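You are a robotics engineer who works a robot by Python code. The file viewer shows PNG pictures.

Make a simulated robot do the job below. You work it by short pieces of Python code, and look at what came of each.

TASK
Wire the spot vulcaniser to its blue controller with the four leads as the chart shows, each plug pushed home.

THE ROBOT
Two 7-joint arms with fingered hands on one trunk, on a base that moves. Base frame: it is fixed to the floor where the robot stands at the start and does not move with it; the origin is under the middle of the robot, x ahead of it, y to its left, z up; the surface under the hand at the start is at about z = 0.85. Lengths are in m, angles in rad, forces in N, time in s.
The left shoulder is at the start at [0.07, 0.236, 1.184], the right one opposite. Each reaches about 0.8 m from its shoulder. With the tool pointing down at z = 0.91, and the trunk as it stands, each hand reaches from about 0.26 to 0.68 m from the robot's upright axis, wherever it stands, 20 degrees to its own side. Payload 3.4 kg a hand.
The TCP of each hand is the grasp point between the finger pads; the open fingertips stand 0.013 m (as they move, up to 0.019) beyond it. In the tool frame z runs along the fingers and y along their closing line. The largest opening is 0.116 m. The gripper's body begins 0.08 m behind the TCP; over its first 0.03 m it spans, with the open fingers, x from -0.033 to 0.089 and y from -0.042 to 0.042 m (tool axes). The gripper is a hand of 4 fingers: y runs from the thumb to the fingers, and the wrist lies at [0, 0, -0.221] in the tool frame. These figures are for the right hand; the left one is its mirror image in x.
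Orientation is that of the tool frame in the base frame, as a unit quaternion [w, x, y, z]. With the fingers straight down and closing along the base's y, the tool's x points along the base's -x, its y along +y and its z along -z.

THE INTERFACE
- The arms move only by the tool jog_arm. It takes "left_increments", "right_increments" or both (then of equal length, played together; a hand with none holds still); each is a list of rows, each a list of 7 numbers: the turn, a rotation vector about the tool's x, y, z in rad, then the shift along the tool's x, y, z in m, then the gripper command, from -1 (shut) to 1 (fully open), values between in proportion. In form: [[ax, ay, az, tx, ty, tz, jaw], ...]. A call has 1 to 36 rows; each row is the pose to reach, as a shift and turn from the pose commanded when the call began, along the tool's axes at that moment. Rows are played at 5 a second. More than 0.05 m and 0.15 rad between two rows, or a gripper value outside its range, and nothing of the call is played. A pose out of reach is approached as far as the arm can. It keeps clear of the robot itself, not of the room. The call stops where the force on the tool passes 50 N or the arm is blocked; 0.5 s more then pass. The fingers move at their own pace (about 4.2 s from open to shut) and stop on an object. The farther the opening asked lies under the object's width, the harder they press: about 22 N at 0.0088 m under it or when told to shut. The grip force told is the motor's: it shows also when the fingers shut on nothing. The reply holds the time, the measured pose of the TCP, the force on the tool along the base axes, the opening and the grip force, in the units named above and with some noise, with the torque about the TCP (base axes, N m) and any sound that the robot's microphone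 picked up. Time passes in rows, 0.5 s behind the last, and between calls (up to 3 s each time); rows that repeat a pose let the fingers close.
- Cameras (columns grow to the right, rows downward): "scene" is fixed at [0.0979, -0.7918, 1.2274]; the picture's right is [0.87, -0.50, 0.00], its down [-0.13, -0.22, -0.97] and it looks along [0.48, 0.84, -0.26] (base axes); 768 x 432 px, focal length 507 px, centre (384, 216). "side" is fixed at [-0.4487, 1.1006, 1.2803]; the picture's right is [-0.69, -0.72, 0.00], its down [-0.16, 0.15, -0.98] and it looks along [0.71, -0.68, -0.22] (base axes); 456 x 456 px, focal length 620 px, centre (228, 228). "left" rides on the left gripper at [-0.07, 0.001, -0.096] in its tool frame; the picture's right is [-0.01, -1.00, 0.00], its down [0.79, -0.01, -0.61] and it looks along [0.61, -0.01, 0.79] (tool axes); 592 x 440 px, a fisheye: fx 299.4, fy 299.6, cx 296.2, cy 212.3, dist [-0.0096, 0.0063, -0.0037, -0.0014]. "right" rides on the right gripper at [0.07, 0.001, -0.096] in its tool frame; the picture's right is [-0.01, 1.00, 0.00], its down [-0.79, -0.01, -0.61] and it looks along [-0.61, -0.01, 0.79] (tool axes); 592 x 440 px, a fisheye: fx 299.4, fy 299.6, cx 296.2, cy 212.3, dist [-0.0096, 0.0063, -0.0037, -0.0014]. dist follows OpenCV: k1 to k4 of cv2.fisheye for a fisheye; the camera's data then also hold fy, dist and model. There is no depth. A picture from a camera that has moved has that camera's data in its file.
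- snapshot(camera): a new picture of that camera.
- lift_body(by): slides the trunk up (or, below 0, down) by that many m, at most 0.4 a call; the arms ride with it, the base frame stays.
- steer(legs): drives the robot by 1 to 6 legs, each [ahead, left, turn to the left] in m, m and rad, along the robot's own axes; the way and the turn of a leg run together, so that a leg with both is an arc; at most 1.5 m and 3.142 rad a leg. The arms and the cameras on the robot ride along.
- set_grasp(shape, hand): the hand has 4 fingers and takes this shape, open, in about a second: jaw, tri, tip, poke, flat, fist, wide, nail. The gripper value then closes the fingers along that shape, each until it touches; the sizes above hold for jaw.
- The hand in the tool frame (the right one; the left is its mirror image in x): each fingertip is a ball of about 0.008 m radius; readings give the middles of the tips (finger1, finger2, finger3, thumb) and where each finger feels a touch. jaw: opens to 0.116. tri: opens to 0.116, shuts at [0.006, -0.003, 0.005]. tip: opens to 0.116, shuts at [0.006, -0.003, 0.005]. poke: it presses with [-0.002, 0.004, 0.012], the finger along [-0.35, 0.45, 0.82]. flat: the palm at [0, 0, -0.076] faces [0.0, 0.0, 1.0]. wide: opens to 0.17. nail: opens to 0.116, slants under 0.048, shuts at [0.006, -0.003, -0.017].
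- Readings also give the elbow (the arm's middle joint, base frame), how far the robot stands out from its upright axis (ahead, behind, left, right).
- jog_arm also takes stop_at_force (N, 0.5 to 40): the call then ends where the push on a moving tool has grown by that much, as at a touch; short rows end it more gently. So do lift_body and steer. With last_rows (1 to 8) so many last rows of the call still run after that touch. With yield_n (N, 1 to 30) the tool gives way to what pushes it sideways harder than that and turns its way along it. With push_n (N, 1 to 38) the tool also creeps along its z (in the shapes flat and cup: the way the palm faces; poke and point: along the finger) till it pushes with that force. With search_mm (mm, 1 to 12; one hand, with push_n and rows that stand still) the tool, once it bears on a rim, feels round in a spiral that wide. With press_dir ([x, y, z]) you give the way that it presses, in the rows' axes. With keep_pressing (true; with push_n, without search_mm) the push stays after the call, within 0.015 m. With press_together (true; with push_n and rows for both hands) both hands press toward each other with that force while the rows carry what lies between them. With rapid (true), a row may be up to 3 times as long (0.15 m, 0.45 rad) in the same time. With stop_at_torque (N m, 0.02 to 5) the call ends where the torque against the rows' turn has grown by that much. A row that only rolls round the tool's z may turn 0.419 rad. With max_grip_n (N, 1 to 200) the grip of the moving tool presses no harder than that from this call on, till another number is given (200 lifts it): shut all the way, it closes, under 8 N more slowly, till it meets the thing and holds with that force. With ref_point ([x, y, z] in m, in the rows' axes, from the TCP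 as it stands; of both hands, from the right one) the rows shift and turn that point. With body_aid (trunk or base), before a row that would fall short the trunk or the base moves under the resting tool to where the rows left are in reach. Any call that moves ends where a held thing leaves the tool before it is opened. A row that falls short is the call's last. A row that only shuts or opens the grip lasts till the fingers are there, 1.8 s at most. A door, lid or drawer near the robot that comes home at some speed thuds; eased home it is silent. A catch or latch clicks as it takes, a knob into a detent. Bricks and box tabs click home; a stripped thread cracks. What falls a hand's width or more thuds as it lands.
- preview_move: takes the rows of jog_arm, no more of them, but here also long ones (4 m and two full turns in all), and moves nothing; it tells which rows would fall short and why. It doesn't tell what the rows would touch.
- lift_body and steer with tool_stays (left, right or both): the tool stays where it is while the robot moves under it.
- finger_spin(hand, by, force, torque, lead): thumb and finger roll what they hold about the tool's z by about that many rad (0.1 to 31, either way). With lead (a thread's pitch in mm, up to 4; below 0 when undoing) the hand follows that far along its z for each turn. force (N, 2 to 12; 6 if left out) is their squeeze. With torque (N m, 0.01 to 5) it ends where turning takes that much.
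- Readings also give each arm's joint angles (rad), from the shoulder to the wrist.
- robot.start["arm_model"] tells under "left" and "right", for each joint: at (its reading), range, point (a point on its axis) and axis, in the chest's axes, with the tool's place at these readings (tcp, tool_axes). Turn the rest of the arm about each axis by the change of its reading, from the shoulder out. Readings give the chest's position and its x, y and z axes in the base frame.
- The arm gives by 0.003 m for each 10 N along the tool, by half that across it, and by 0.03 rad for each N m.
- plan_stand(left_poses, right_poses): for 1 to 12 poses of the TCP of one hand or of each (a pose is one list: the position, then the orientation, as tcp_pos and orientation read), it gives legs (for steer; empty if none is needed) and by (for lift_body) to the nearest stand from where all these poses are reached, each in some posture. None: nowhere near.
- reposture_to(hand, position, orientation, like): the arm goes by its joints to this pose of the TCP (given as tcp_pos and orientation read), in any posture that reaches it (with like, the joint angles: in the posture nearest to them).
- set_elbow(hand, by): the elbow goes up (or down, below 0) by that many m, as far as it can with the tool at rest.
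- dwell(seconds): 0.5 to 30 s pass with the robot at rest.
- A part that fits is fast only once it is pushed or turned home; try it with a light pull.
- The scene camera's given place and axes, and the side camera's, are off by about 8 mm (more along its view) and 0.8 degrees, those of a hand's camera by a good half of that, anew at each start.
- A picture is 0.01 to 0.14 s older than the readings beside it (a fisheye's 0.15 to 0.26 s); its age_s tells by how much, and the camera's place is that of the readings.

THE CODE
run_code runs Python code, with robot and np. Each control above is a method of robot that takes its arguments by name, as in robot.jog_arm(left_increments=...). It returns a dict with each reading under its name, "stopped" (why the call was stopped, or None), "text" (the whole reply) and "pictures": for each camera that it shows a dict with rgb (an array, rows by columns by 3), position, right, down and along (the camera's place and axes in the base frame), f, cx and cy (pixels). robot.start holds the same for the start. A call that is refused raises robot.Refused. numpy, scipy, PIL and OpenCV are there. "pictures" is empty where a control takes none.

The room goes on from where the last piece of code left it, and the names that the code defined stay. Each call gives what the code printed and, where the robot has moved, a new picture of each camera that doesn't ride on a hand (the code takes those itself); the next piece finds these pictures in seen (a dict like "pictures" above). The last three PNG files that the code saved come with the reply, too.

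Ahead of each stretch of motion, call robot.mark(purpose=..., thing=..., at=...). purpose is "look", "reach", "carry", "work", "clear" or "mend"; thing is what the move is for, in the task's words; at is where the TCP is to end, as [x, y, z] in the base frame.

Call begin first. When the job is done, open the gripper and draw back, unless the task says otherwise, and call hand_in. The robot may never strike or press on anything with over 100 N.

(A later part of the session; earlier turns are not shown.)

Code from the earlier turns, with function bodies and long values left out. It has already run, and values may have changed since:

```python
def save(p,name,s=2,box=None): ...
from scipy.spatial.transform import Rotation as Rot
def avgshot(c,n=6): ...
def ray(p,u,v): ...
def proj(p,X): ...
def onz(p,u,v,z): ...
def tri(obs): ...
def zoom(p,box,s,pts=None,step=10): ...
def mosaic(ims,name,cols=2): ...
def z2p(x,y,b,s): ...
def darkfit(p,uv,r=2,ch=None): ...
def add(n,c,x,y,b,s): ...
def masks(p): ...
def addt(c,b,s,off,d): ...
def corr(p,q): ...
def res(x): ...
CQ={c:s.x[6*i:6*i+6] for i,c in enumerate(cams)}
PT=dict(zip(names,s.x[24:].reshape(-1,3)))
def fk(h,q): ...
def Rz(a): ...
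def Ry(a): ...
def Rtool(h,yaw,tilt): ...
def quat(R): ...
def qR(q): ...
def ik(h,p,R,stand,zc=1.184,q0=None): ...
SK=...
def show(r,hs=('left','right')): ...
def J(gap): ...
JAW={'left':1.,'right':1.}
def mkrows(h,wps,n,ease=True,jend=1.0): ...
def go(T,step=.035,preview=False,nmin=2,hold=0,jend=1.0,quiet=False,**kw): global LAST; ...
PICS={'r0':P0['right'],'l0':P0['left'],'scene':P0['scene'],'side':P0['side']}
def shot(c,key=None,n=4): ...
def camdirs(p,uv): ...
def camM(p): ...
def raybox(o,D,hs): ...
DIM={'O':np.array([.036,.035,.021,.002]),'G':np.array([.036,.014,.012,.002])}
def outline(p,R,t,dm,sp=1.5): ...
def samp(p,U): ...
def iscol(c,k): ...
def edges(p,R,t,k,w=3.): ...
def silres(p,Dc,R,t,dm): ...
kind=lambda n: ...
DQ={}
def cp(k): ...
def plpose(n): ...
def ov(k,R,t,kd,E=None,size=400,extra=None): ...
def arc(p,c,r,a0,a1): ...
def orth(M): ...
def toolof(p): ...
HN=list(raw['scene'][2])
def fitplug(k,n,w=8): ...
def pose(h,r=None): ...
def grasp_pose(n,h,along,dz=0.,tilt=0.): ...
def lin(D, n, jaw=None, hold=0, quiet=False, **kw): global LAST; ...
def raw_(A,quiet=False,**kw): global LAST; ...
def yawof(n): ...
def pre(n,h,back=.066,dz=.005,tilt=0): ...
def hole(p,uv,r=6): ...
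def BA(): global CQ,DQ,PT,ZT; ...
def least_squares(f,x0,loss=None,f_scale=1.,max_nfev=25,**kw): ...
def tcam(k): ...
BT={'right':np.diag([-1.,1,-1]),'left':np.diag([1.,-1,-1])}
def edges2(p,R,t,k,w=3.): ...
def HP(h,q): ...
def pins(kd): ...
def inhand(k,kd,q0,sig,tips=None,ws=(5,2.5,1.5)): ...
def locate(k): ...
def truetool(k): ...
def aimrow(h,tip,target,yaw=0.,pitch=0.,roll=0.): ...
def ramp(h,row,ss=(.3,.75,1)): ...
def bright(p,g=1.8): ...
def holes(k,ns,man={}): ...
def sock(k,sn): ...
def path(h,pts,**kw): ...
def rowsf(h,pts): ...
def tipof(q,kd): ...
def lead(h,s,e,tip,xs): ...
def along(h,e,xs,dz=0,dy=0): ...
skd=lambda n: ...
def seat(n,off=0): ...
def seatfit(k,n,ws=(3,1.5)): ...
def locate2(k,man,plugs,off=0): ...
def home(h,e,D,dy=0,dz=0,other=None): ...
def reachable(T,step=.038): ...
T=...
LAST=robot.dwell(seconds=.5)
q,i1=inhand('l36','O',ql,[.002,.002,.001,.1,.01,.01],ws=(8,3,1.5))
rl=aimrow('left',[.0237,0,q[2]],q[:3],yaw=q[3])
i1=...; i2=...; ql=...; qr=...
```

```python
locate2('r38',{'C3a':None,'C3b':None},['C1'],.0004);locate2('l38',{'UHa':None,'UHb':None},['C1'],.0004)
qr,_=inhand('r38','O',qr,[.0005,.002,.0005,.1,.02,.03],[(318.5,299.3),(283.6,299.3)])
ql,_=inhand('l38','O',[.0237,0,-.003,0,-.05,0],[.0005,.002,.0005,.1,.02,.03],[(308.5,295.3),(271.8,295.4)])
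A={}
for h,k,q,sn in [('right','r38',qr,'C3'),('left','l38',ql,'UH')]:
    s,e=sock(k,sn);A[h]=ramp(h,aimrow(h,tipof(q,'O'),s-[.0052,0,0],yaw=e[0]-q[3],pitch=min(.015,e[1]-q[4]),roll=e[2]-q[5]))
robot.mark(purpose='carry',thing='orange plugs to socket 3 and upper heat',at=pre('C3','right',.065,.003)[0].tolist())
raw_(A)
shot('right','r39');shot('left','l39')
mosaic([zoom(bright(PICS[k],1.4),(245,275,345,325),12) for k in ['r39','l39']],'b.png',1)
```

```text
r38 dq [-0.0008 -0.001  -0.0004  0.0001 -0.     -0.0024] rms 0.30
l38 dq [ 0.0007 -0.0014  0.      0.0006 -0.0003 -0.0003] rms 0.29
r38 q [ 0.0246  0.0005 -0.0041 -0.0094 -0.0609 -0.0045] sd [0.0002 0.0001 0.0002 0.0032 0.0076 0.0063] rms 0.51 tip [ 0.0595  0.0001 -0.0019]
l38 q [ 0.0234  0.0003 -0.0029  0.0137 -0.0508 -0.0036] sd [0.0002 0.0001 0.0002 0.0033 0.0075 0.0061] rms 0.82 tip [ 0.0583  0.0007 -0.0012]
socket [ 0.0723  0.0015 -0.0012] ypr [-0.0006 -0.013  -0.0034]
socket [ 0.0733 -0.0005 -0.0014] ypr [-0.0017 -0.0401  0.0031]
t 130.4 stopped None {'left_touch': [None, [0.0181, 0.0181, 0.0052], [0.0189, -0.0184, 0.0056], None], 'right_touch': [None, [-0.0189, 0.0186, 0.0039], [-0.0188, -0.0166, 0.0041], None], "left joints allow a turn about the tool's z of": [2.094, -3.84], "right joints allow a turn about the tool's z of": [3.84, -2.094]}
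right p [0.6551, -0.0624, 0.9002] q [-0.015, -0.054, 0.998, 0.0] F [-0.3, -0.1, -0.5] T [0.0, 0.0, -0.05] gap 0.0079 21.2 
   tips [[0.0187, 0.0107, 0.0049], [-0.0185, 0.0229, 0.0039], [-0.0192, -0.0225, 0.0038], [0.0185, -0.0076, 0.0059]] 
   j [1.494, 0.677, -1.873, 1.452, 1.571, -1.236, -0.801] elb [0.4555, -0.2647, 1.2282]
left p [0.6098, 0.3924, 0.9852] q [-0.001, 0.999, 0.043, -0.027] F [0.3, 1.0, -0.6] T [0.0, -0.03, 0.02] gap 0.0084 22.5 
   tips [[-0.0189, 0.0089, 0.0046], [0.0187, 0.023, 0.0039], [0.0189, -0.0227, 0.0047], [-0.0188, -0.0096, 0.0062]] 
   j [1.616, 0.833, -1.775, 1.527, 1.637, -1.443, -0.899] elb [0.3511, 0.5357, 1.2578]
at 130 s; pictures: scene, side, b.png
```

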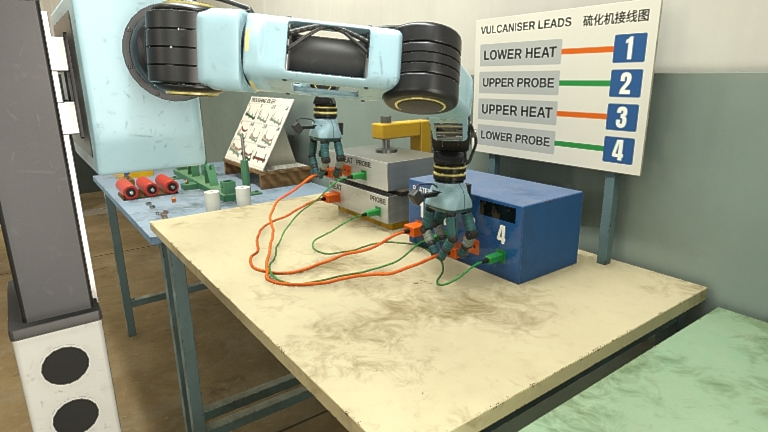

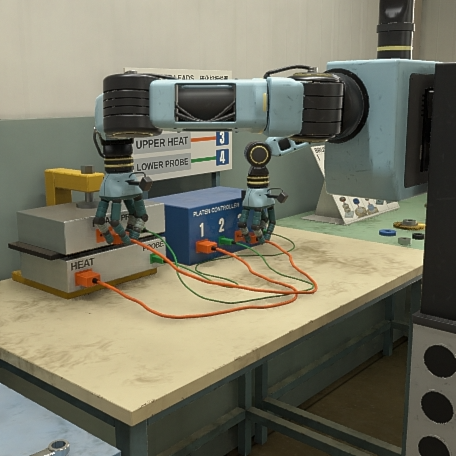

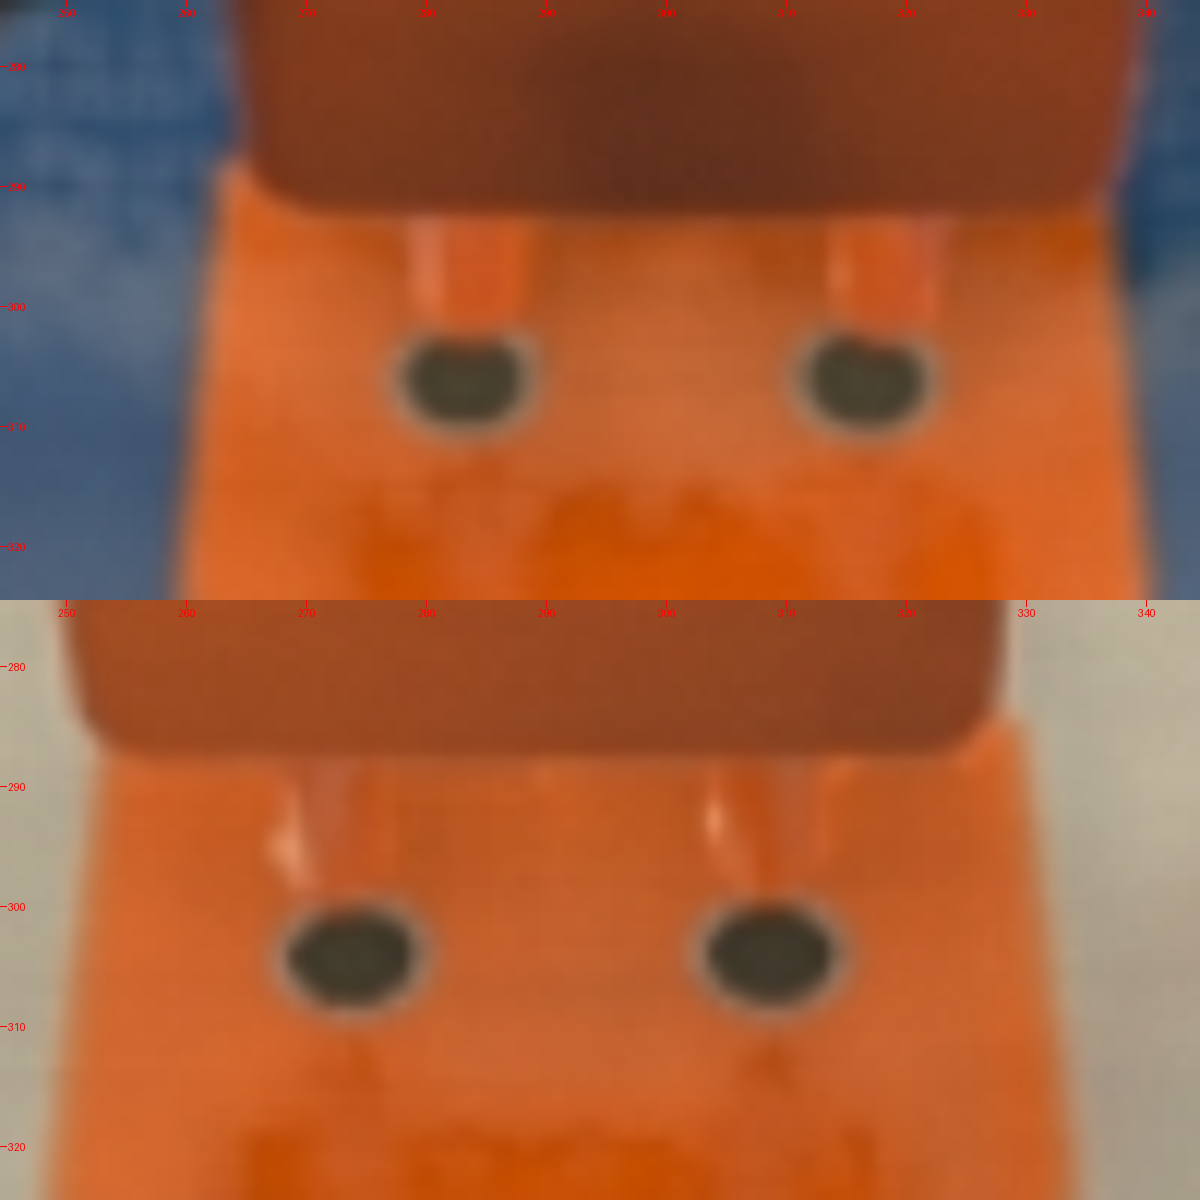

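```python
locate2('r39',{'C3b':(283.1,306.1),'C3a':(316.7,306.1)},['C1'],.0004);locate2('l39',{'UHb':(273.8,304.2),'UHa':(308.7,304.0)},['C1'],.0004)
sr,er=sock('r39','C3');sl,el=sock('l39','UH')
robot.mark(purpose='work',thing='orange plugs into socket 3 and upper heat',at=pre('C3','right',.042,.004)[0].tolist())
xs=[1,2.8,5,7.5,10]
r=raw_({'right':lead('right',sr,er,tipof(qr,'O'),xs),'left':lead('left',sl-[0,0,.0003],el,tipof(ql,'O'),xs)},stop_at_force=5)
shot('right','r40');shot('left','l40')
mosaic([zoom(bright(PICS[k],1.4),(245,265,345,315),10) for k in ['r40','l40']],'b.png',1)
for k in ['right_push','right_pull','left_push','left_pull']: PICS.pop(k,None)
if not r['stopped'] and min(r['right_force'][0],r['left_force'][0])>-4.5:
    ok=home('right',er,(sr[0]-.0417)*1000-10+7,dz=.5);ok2=False
    if ok:
        robot.mark(purpose='work',thing='orange plug into upper heat socket',at=pre('UH','left',.041,.004)[0].tolist())
        ok2=home('left',el,(sl[0]-.0405)*1000-10+7.5,other={'right':rowsf('right',[(1,0,0,J(.048))]*8)})
    print(ok,ok2);mosaic([zoom(bright(PICS[k],1.4),(235,190,365,320),5) for k in ['right_push','right_pull','left_push','left_pull'] if k in PICS],'a.png',2)
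```

```text
r39 dq [-0.0013 -0.0016 -0.0003  0.0003  0.0003 -0.0019] rms 0.49
l39 dq [ 0.0007 -0.0015  0.0003  0.0005 -0.0005 -0.0016] rms 0.41
socket [ 0.0665 -0.0006 -0.0021] ypr [-0.0077 -0.0295  0.0009]
socket [ 0.0659  0.0013 -0.0008] ypr [ 0.0154 -0.0519 -0.0046]
t 132.0 stopped None {'left_touch': [None, [0.018, 0.0182, 0.0054], [0.0189, -0.0183, 0.0044], None], 'right_touch': [None, [-0.0194, 0.0186, 0.0038], [-0.018, -0.0177, 0.0046], None], "left joints allow a turn about the tool's z of": [1.92, -3.84], "right joints allow a turn about the tool's z of": [3.84, -2.094]}
right p [0.6639, -0.0625, 0.8991] q [-0.018, -0.054, 0.998, -0.001] F [-1.4, 0.3, -2.0] T [0.01, 0.05, 0.01] gap 0.0079 22.0 
   tips [[0.0187, 0.0107, 0.0049], [-0.0185, 0.0229, 0.0039], [-0.0192, -0.0225, 0.0038], [0.0185, -0.0076, 0.0059]] 
   j [1.485, 0.649, -1.861, 1.389, 1.587, -1.244, -0.838] elb [0.455, -0.2582, 1.226]
left p [0.6201, 0.3926, 0.9847] q [-0.001, 0.999, 0.043, -0.027] F [-3.0, -0.4, -1.6] T [0.03, 0.01, 0.01] gap 0.0084 21.8 
   tips [[-0.0189, 0.0089, 0.0046], [0.0187, 0.023, 0.0039], [0.0189, -0.0227, 0.0047], [-0.0188, -0.0096, 0.0062]] 
   j [1.607, 0.798, -1.768, 1.461, 1.642, -1.447, -0.93] elb [0.3597, 0.5244, 1.2561]
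t 133.7 stopped None {'left_mean force': [-0.46, -0.23, -1.37], 'left_touch': [None, [0.0175, 0.0181, 0.0051], [0.0194, -0.0174, 0.0048], None], 'right_mean force': [-16.34, -2.23, 1.1], 'right_touch': [None, [-0.0185, 0.0179, 0.0041], [-0.0191, -0.0174, 0.0042], None], "right joints allow a turn about the tool's z of": [3.84, -2.094], 'heard': 'snap'}
right p [0.6795, -0.0626, 0.8992] q [-0.021, -0.055, 0.998, -0.001] F [-17.4, -2.2, 0.9] T [0.03, 0.11, -0.01] gap 0.0079 21.2 
   tips [[0.0187, 0.0107, 0.0049], [-0.0185, 0.0229, 0.0039], [-0.0192, -0.0225, 0.0038], [0.0185, -0.0076, 0.0059]] 
   j [1.464, 0.585, -1.84, 1.258, 1.613, -1.265, -0.908] elb [0.4614, -0.2418, 1.2207]
t 134.8 stopped None {'left_mean force': [-5.12, -0.39, -0.59], 'left_touch': [None, [0.0178, 0.0181, 0.0053], [0.0192, -0.018, 0.0058], None], 'right_mean force': [5.72, -1.07, -1.04], 'right_touch': [None, [-0.0188, 0.0183, 0.0036], [-0.0194, -0.0182, 0.0036], None], "right joints allow a turn about the tool's z of": [3.84, -2.094]}
right p [0.6775, -0.061, 0.9007] q [-0.016, -0.054, 0.998, -0.001] F [6.7, -0.7, -1.6] T [-0.03, 0.03, 0.04] gap 0.0079 22.1 
   tips [[0.0187, 0.0107, 0.0049], [-0.0185, 0.0229, 0.0039], [-0.0192, -0.0225, 0.0038], [0.0185, -0.0076, 0.0059]] 
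   j [1.471, 0.616, -1.84, 1.319, 1.592, -1.255, -0.873] elb [0.4634, -0.2496, 1.2227]
t 138.6 stopped None {'left_mean force': [-24.22, -1.39, 1.89], 'left_touch': [None, [0.0173, 0.018, 0.0053], [0.0186, -0.0184, 0.0049], None], 'right_mean force': [0.33, 0.04, 0.33], "left joints allow a turn about the tool's z of": [1.92, -4.014], "right joints allow a turn about the tool's z of": [3.84, -2.094], 'heard': 'snap'}
left p [0.6351, 0.3949, 0.9842] q [-0.001, 0.999, 0.043, -0.031] F [-25.2, -1.5, 1.5] T [-0.01, 0.06, 0.01] gap 0.0085 21.6 
   tips [[-0.0189, 0.0089, 0.0046], [0.0187, 0.023, 0.0039], [0.0189, -0.0227, 0.0047], [-0.0188, -0.0096, 0.0062]] 
   j [1.587, 0.721, -1.754, 1.319, 1.656, -1.461, -0.995] elb [0.3726, 0.5121, 1.2537]
right p [0.676, -0.0627, 0.901] q [-0.015, -0.055, 0.998, 0.0] F [-0.2, 1.0, 0.2] T [0.0, -0.03, 0.06] gap 0.0483 0.0 
   tips [[0.0192, 0.0321, 0.0036], [-0.0196, 0.0326, 0.0049], [-0.0189, -0.0331, 0.0035], [0.0189, -0.0321, 0.0048]] 
   j [1.463, 0.6, -1.836, 1.283, 1.597, -1.257, -0.895] elb [0.462, -0.244, 1.222]
t 139.6 stopped None {'left_mean force': [3.59, 0.59, 2.57], 'left_touch': [None, [0.0177, 0.0184, 0.0048], [0.0186, -0.0179, 0.0048], None], 'right_mean force': [-0.64, -0.21, 0.19], "left joints allow a turn about the tool's z of": [1.92, -4.014]}
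left p [0.6325, 0.3949, 0.9845] q [0.0, 0.999, 0.042, -0.025] F [6.3, 1.0, 1.8] T [0.03, -0.09, -0.04] gap 0.0085 22.0 
   tips [[-0.0189, 0.0089, 0.0046], [0.0187, 0.023, 0.0039], [0.0189, -0.0227, 0.0047], [-0.0188, -0.0096, 0.0062]] 
   j [1.593, 0.77, -1.751, 1.407, 1.637, -1.45, -0.956] elb [0.3651, 0.5231, 1.2566]
True True
at 140 s; pictures: scene, side, b.png, a.png
```

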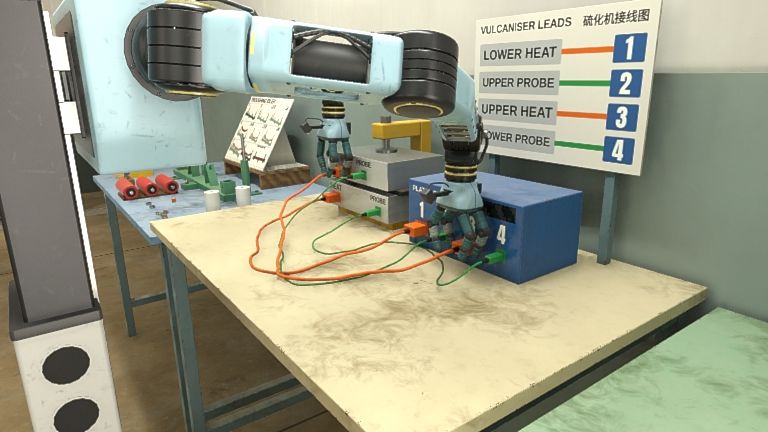

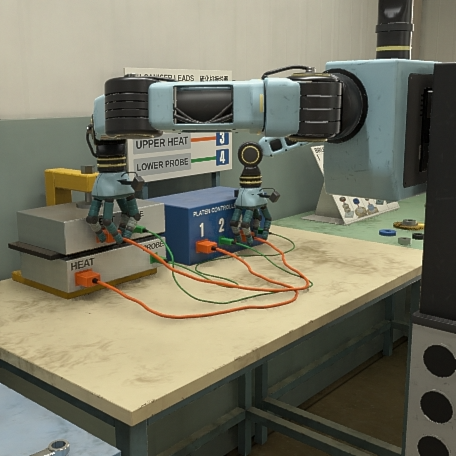

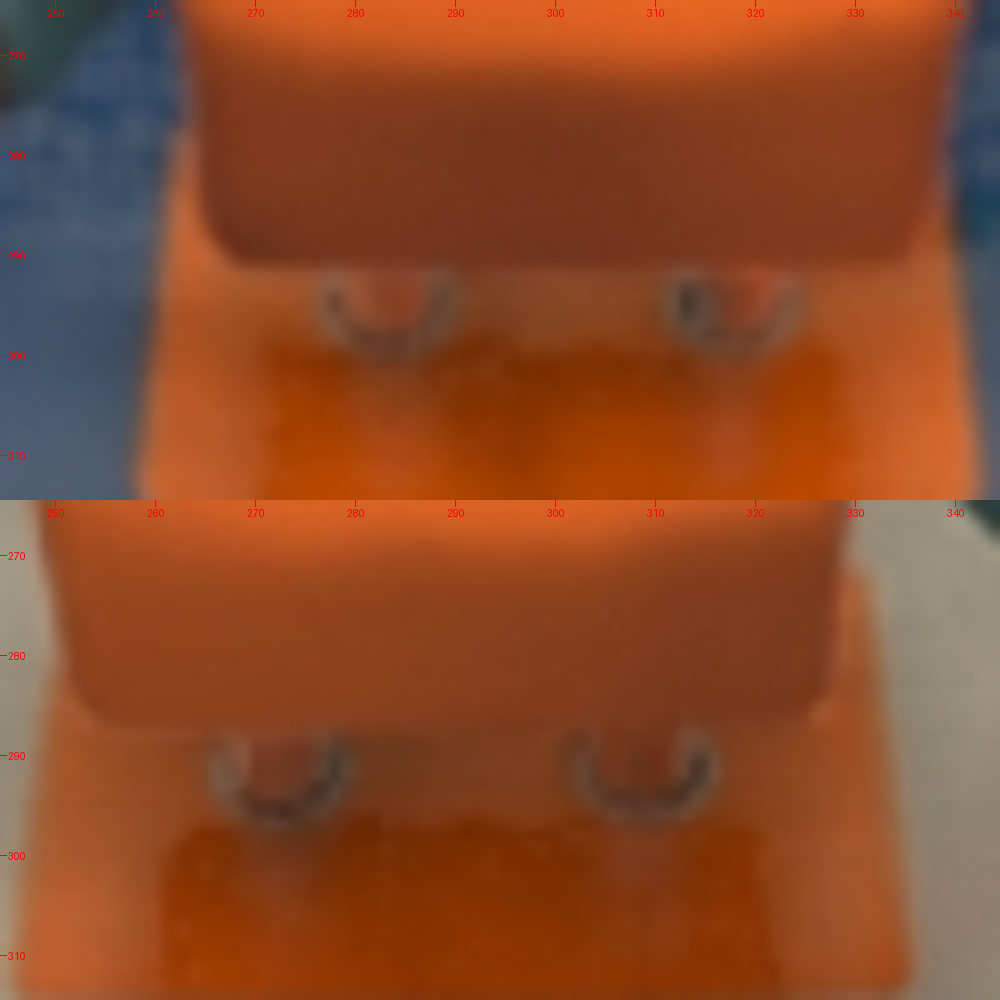

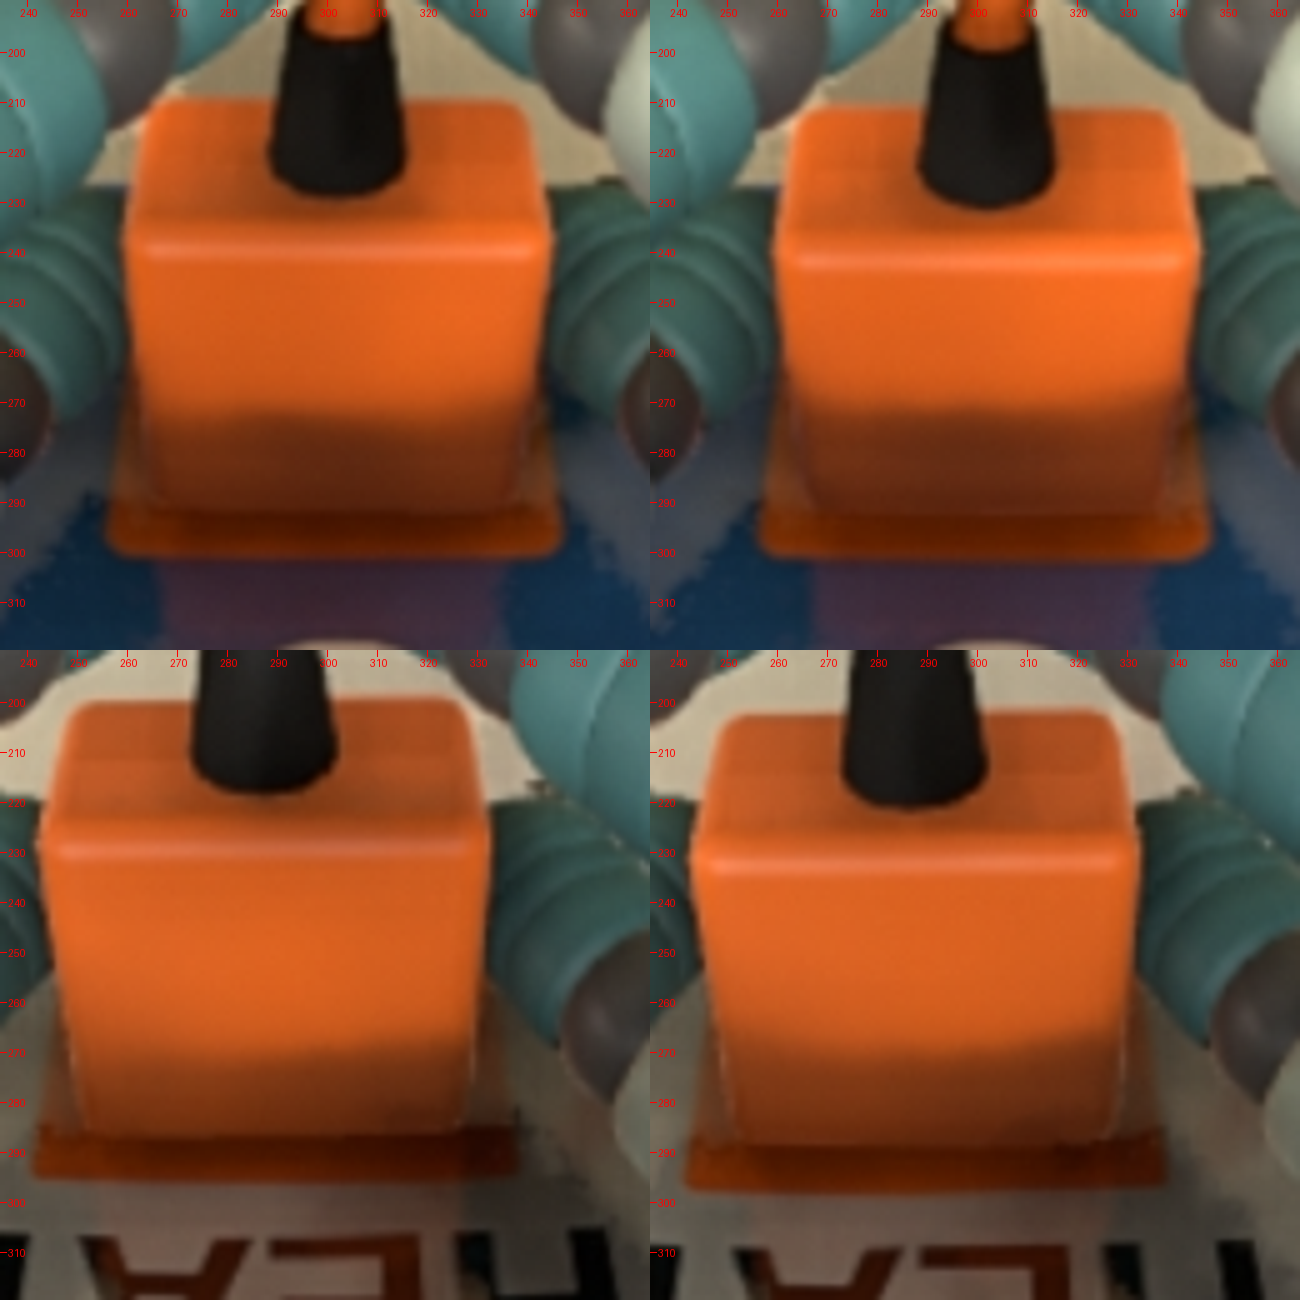

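```python
robot.mark(purpose='clear',thing='orange plugs in socket 3 and upper heat',at=(pose('right')[0]+[-.025,0,.06]).tolist())
j=J(.048)
up=[(-1,0,2),(-5,0,12),(-12,0,28),(-19,0,46),(-24,0,58),(-25,0,62)]
raw_({'left':rowsf('left',[(1.5,0,0,j)]*5)},quiet=True)
if LAST['left_finger_gap']>.043: raw_({h:rowsf(h,up) for h in JAW})
shot('right','r41',8);shot('left','l41',8);shot('scene','s41',10);shot('side','d41',10)
mosaic([zoom(PICS[k],(0,100,592,330),2.6,None,50) for k in ['r41','l41']],'a.png',1)
ims=[seatfit(k,n) for k in ['s41','d41'] for n in ['C4','C2','LP','UP']];mosaic(ims,'b.png',4)
mosaic([zoom(bright(PICS[k],2.5),(260,255,330,300),6,None,5) for k in ['r12','r13','r14','right_pullB','l12','l13','left_pushB','left_pullB']],'c.png',4)
```

```text
t 143.3 stopped None {"left joints allow a turn about the tool's z of": [2.094, -3.84], "right joints allow a turn about the tool's z of": [3.84, -2.094]}
left p [0.6073, 0.3929, 1.0473] q [-0.002, 0.999, 0.043, -0.026] F [-0.2, -0.6, 0.1] T [0.0, -0.01, 0.01] gap 0.0494 0.1 
   tips [[-0.0188, 0.0325, 0.0042], [0.019, 0.0321, 0.0039], [0.0184, -0.0324, 0.0037], [-0.0188, -0.0327, 0.0038]] 
   j [1.7, 0.845, -1.709, 1.539, 1.684, -1.574, -0.899] elb [0.3491, 0.5364, 1.2803]
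right p [0.653, -0.0648, 0.9625] q [-0.016, -0.055, 0.998, -0.001] F [-0.5, 0.5, -0.3] T [0.0, 0.01, -0.04] gap 0.0483 0.2 
   tips [[0.0192, 0.0321, 0.0036], [-0.0196, 0.0326, 0.0049], [-0.0189, -0.0331, 0.0035], [0.0189, -0.0321, 0.0048]] 
   j [1.588, 0.731, -1.813, 1.534, 1.614, -1.361, -0.787] elb [0.449, -0.2749, 1.2539]
s41 C4 gap mm -7.25 13 rms 1.39
s41 C2 gap mm 2.49 10 rms 0.49
s41 LP gap mm -5.72 20 rms 1.06
s41 UP gap mm -5.80 11 rms 1.03
d41 C4 gap mm -2.82 4 rms 1.16
d41 C2 gap mm 7.92 2 rms 0.77
d41 LP gap mm -7.72 6 rms 1.34
d41 UP gap mm -7.17 19 rms 0.93
at 143 s; pictures: scene, side, a.png, b.png, c.png
```

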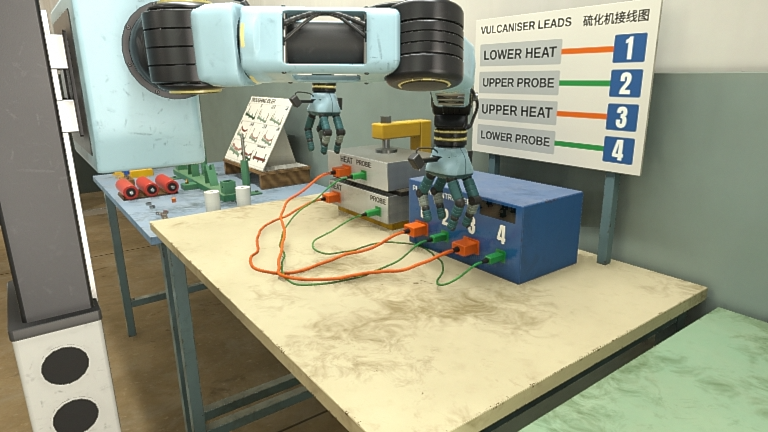

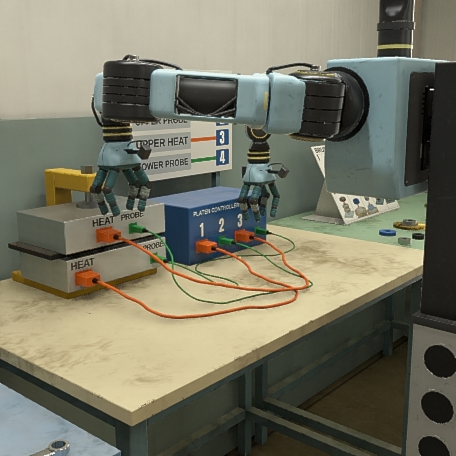

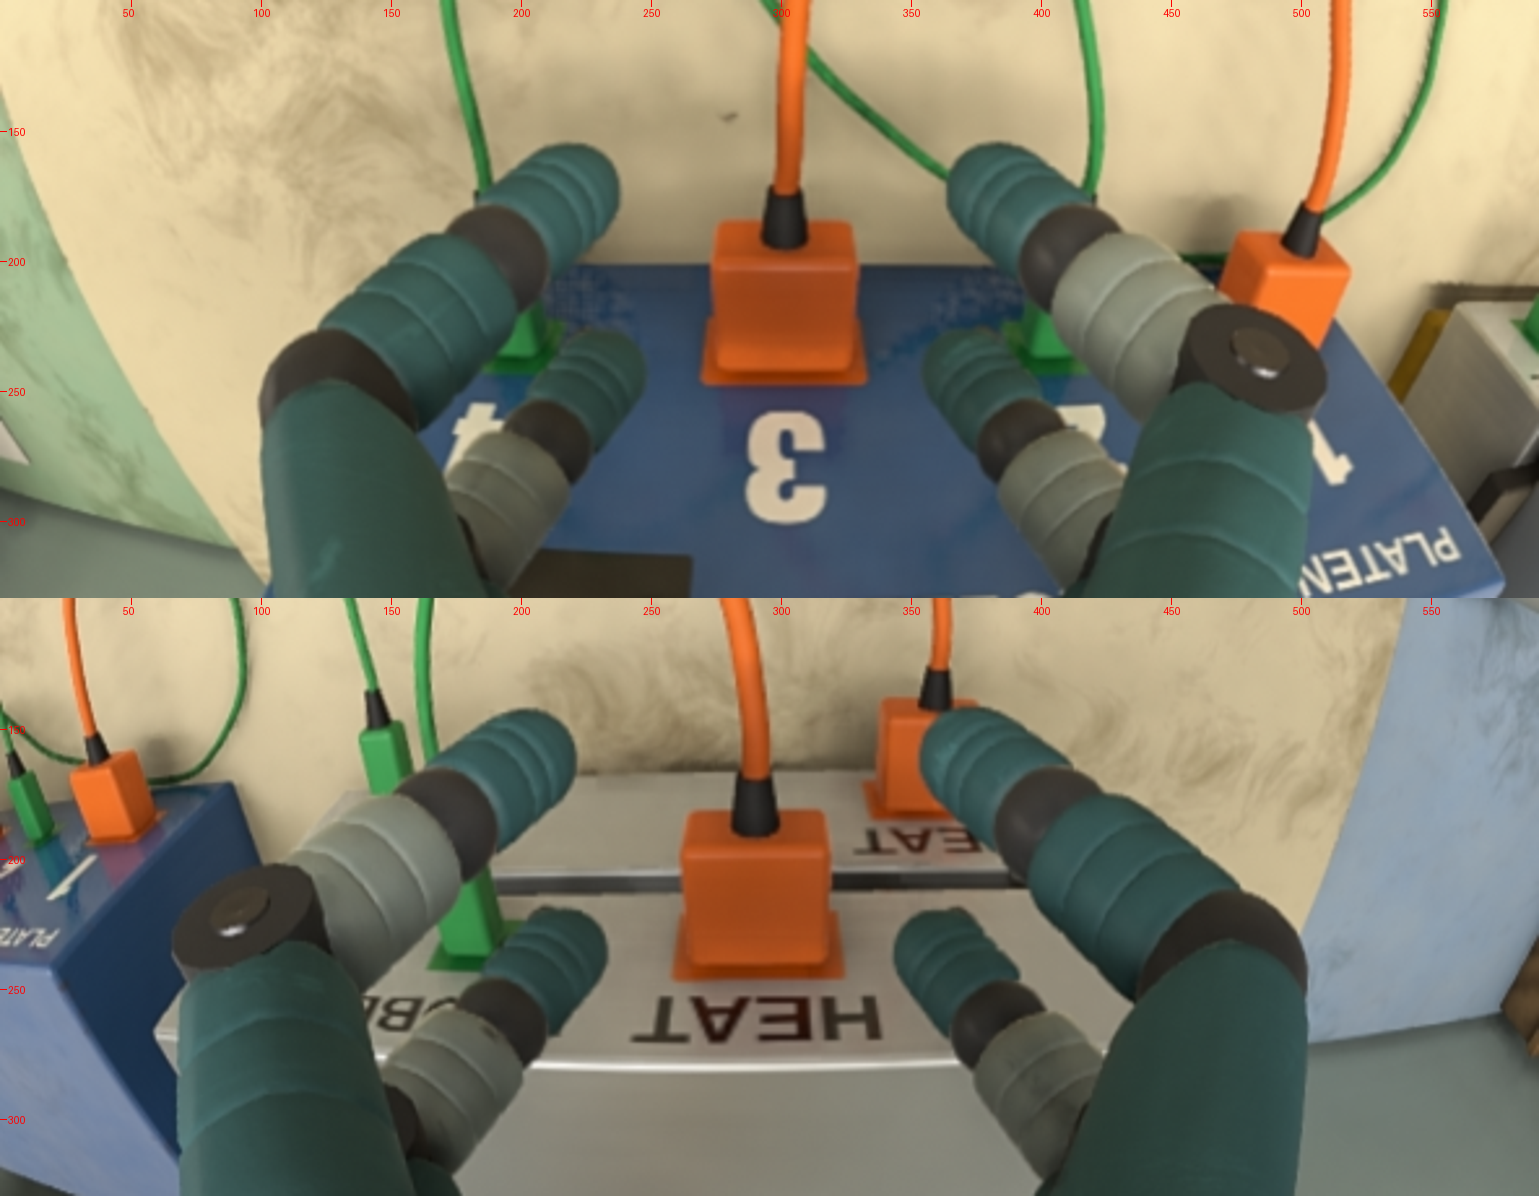

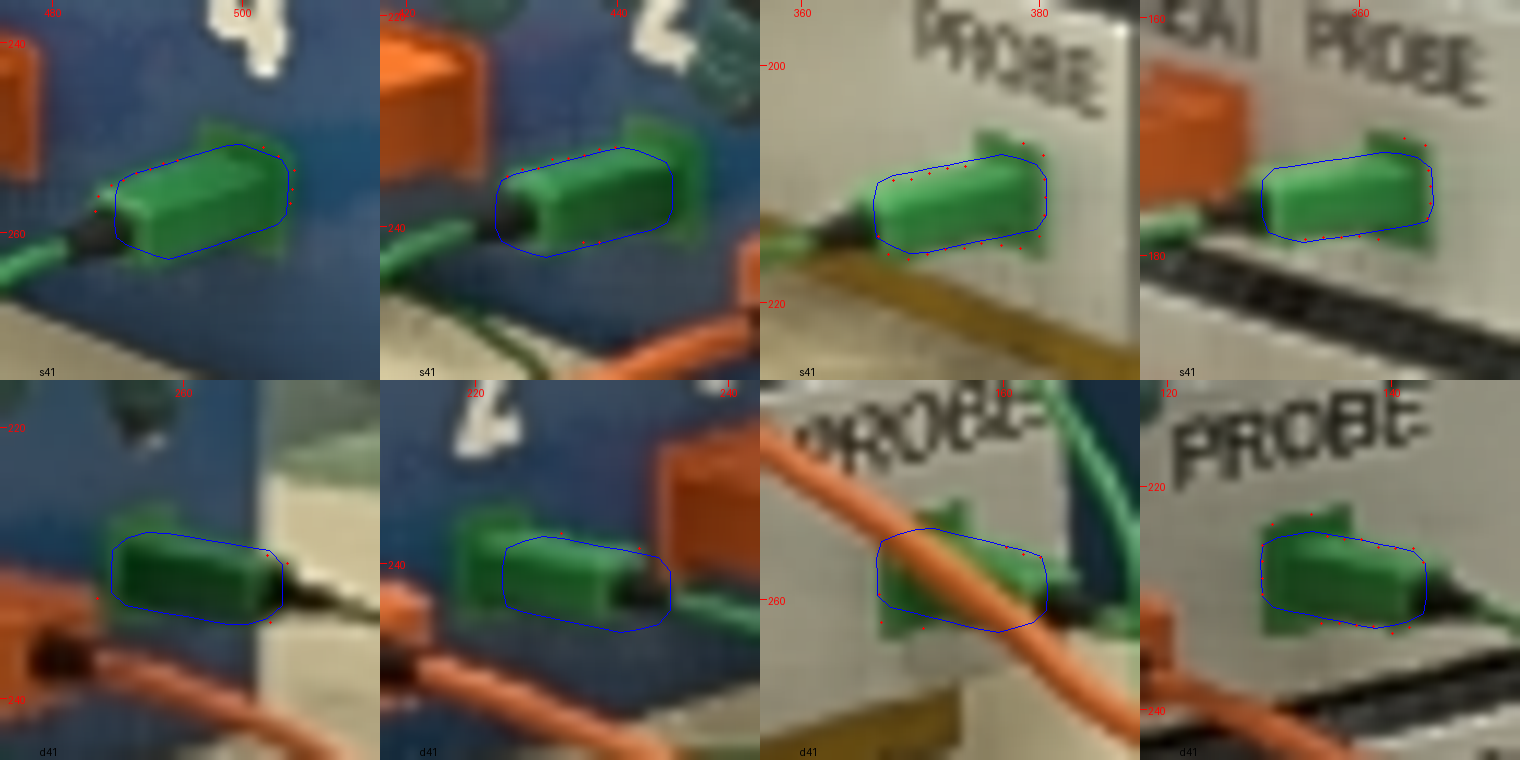

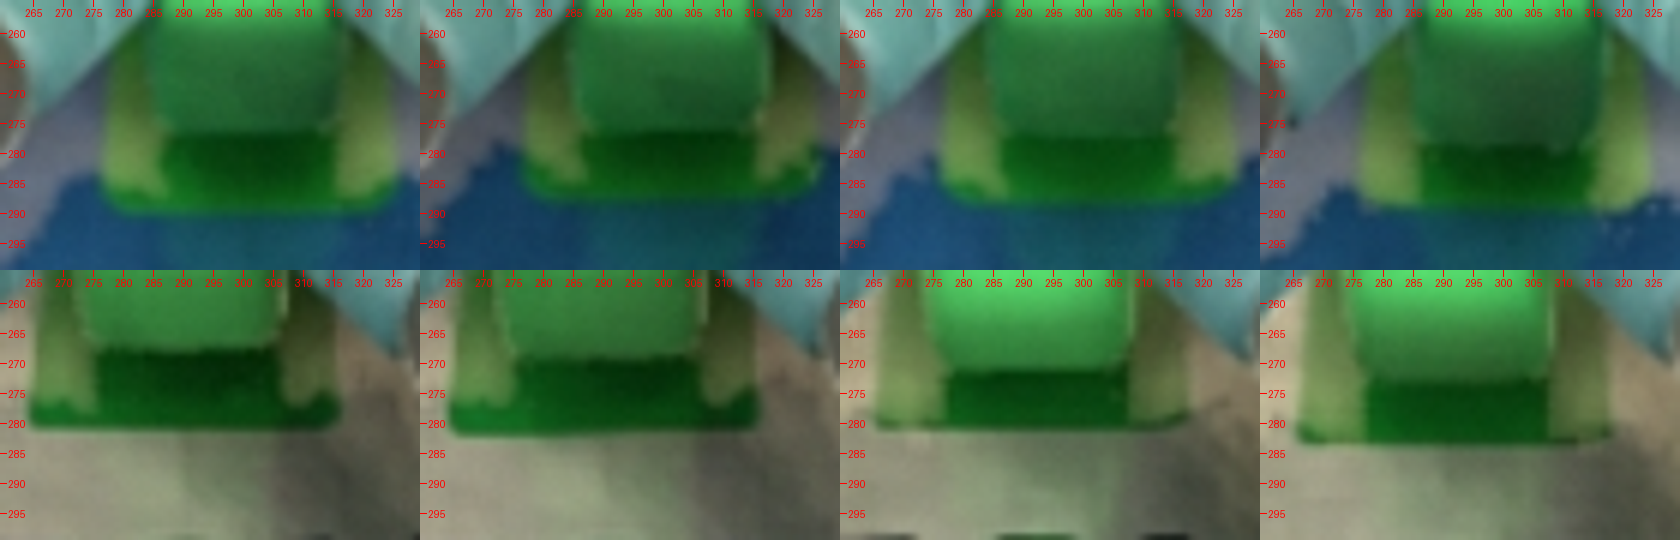

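```python
def vedge(p,u0,u1,v,w=2.5):
    ss=np.arange(v-w-.5,v+w+.51,.05);U=np.stack(np.meshgrid(np.linspace(u0,u1,9),ss),-1);Pr=samp(p,U).mean(1);g=np.linalg.norm(Pr[20:]-Pr[:-20],axis=1);return ss[g.argmax()+10]
def plane_z(k,n,u,v):
    o,d=ray(cp(k),u,v);a=Rz(yawof(n))[:,0];return (o+d*((SK[n]-o)@a)/(d@a)-SK[n])[2]
HT={}
for k,n,u,v in [('r8','C4',304,320.5),('r29','C2',306,318.8),('l8','LP',289,316.7),('l29','UP',288,320)]:
    HT[n]=plane_z(k,n,u,vedge(PICS[k],u-8,u+8,v))
print(HT)
def gap(k,n,u,v1,v2,hw=8):
    p=cp(k);a=Rz(yawof(n))[:,0];v1=vedge(p,u-hw,u+hw,v1,2);v2=vedge(p,u-hw,u+hw,v2,2)
    o,d2=ray(p,u,v2);_,d1=ray(p,u,v1);top=SK[n]+[0,0,HT[n]];o=top-d2*((top-o)@d2)
    f=lambda X:np.array([X@a,X[2]]);o2=f(o-SK[n]);d=f(d1);d/=np.linalg.norm(d);nn=np.array([-d[1],d[0]]);r=DIM['G'][3]
    x=(nn@o2-r-nn[1]*(DIM['G'][2]/2-r))/nn[0];print(k,n,'px %.1f gap mm %.2f'%(v2-v1,-(x+r)*1000))
for a in [('r12','C4',301,277,290.2),('r13','C4',301,276.3,287.8),('r14','C4',301,277.3,289),('right_pushB','C2',301,278,288),('right_pullB','C2',301,278.7,289.6),('l12','LP',290,267.8,281.2),('l13','LP',290,269,281.8),('left_pushB','UP',292,271.2,281.1),('left_pullB','UP',292,273,283.4)]: gap(*a)
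gap('r41','C4',198,237,242.7,3);gap('r41','C2',402,237,242.5,3);gap('l41','UP',178,236.5,242.5,3)
mosaic([zoom(bright(PICS[k],1.5),b,12,None,5) for k,b in [('r41',(180,215,220,250)),('r41',(380,215,420,250)),('l41',(160,215,200,250))]],'a.png',3)
```

```text
{'C4': np.float64(0.012584068514164048), 'C2': np.float64(0.01223640373663848), 'LP': np.float64(0.011981831872213133), 'UP': np.float64(0.012550817313450202)}
r12 C4 px 13.6 gap mm 1.73
r13 C4 px 11.6 gap mm 0.15
r14 C4 px 11.0 gap mm -0.20
right_pushB C2 px 10.8 gap mm -0.02
right_pullB C2 px 10.7 gap mm 0.02
l12 LP px 13.2 gap mm 1.78
l13 LP px 12.4 gap mm 1.18
left_pushB UP px 10.2 gap mm -0.69
left_pullB UP px 10.5 gap mm -0.58
r41 C4 px 7.1 gap mm 0.24
r41 C2 px 6.8 gap mm 0.26
l41 UP px 6.6 gap mm -0.16
at 143 s; pictures: a.png
```

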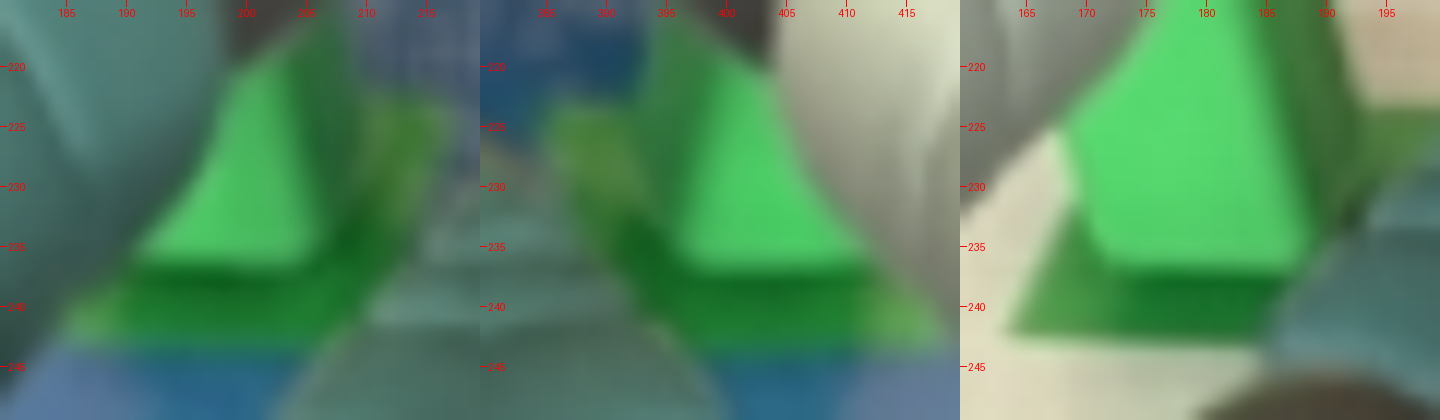

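```python
ims=[]
for k,n in [('l26','LP'),('r26','LP'),('r18','LP'),('l18','LP'),('r26','C4'),('r18','C4'),('r29','C4'),('l32','UP')]:
    p=cp(k);R,t=seat(n,.0005);u1,v1=proj(p,t+R@[.0171,0,.0061]);u2,v2=proj(p,SK[n]+[0,0,HT[n]])
    ims.append(zoom(bright(p,1.3),(int(u1)-22,int(v1)-22,int(u1)+22,int(v1)+18),9,np.r_[proj(p,SK[n]+np.array([[0,y,HT[n]] for y in(-.012,0,.012)])@R.T),outline(p,*seat(n),DIM['G'],5)[0]],10))
    gap(k,n,(u1+u2)/2,v1,v2,2)
mosaic(ims,'a.png',4)
# rear edges seen from above, camera placed by the seated plugs that are known to be flush
k='l41';c='left';DQ.pop(k,None);v=np.zeros(6)
for w in (4,1.5):
    DC={n:camdirs(PICS[k],edges(cp(k),*seat(n),skd(n),w)) for n in ['UH','LH','C1','C2']}
    v=least_squares(lambda v:np.concatenate([v/np.array([.0012]*3+[.002]*3)]+[(silres(corr(PICS[k],CQ[c]+v),D,*seat(n),DIM[skd(n)])+.1)/.8 for n,D in DC.items()]),v,loss='soft_l1').x;DQ[k]=v
mosaic([seatfit(k,n) for n in ['LP','C2','C1','LH']],'b.png',4)
```

```text
l26 LP px 5.9 gap mm 1.13
r26 LP px 6.5 gap mm 1.25
r18 LP px 8.2 gap mm 0.84
l18 LP px 7.8 gap mm 1.01
r26 C4 px 5.5 gap mm 0.52
r18 C4 px 6.7 gap mm -0.72
r29 C4 px 8.0 gap mm -0.57
l32 UP px 10.6 gap mm -0.37
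l41 LP gap mm 0.74 34 rms 0.54
l41 C2 gap mm 0.89 24 rms 0.28
l41 C1 gap mm -0.04 37 rms 0.35
l41 LH gap mm 0.06 34 rms 0.37
at 143 s; pictures: a.png, b.png
```

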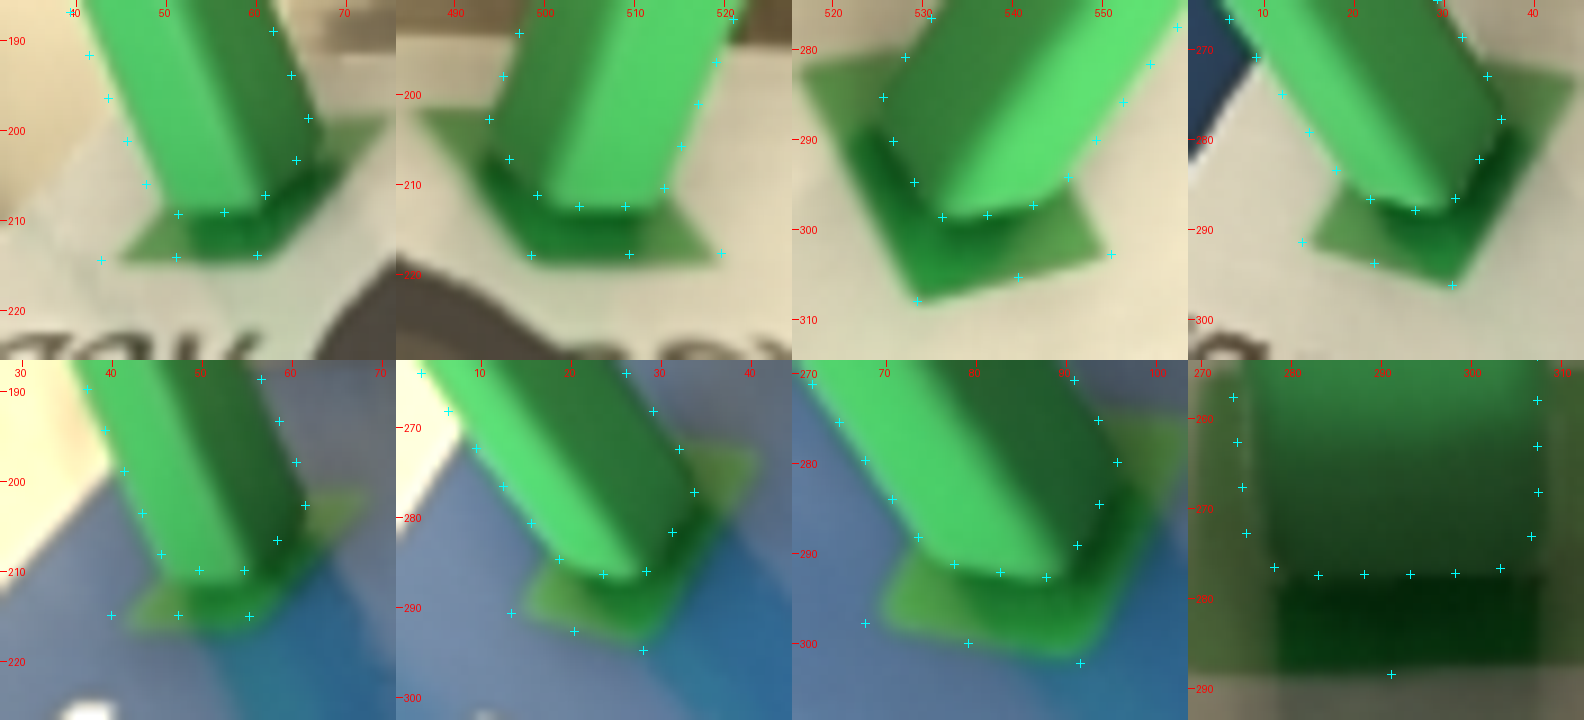

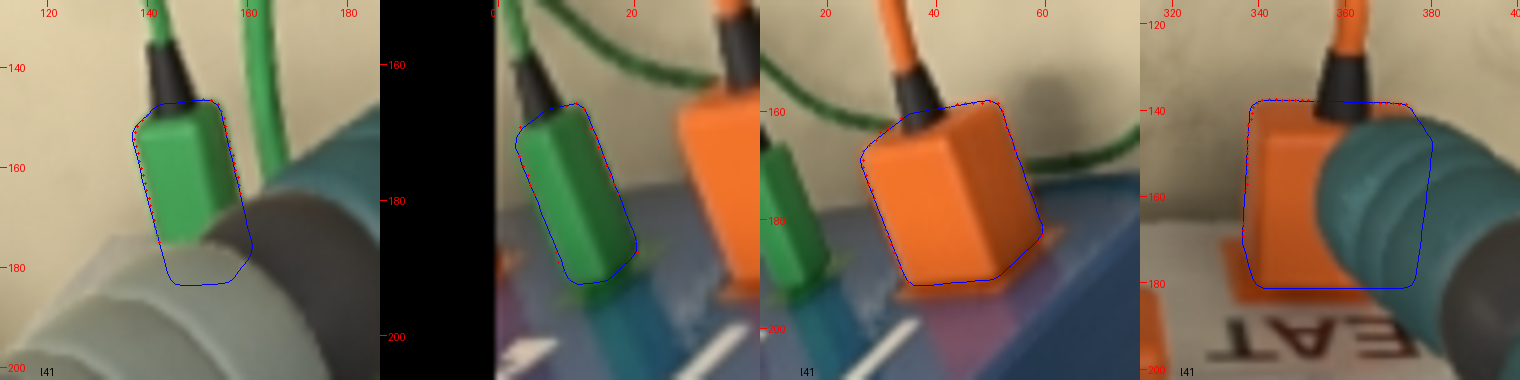

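```python
a=yawof('LP');Rs=Rz(a);Rg=Rs@Rot.from_euler('x',.07).as_matrix()@BT['left'];print('lean',Rs.T@Rg@[0,0,-1])
W=lambda back,lat,z:np.r_[(SK['LP']+Rs@[-back,lat,0])[:2],z]
T={'left':[(W(.055,-.012,1.015),Rg,J(.028)),(W(.044,-.014,.932),Rg)]}
if reachable(T):
    robot.mark(purpose='reach',thing='green plug in lower probe socket',at=W(.043,0,.9025).tolist())
    go(T,step=.03)
    shot('left','l42');zoom(PICS['l42'],(0,0,592,440),2,proj(cp('l42'),np.array([PT[n] for n in HN])),50).save('a.png');sock('l42','LP');sock('l42','UP')
```

```text
lean [ 0.     -0.0699  0.9976]
every row is in reach
t 146.2 stopped None {"left joints allow a turn about the tool's z of": [2.269, -3.665]}
left p [0.6457, 0.2397, 0.9348] q [-0.037, 0.998, 0.05, -0.002] F [0.9, 0.5, -0.5] T [-0.03, -0.01, 0.0] gap 0.029 0.2 
   tips [[-0.0185, 0.0219, 0.005], [0.0188, 0.0218, 0.0053], [0.0197, -0.0227, 0.0047], [-0.019, -0.0218, 0.0035]] 
   j [1.508, 0.335, -1.796, 1.262, 1.543, -1.379, -0.627] elb [0.4244, 0.423, 1.2333]
socket [ 0.044   0.0128 -0.0378] ypr [ 0.0009 -0.0021 -0.0762]
socket [0.0438 0.0792 0.0396] ypr [ 0.0009 -0.0021 -0.0762]
at 146 s; pictures: scene, side, a.png
```

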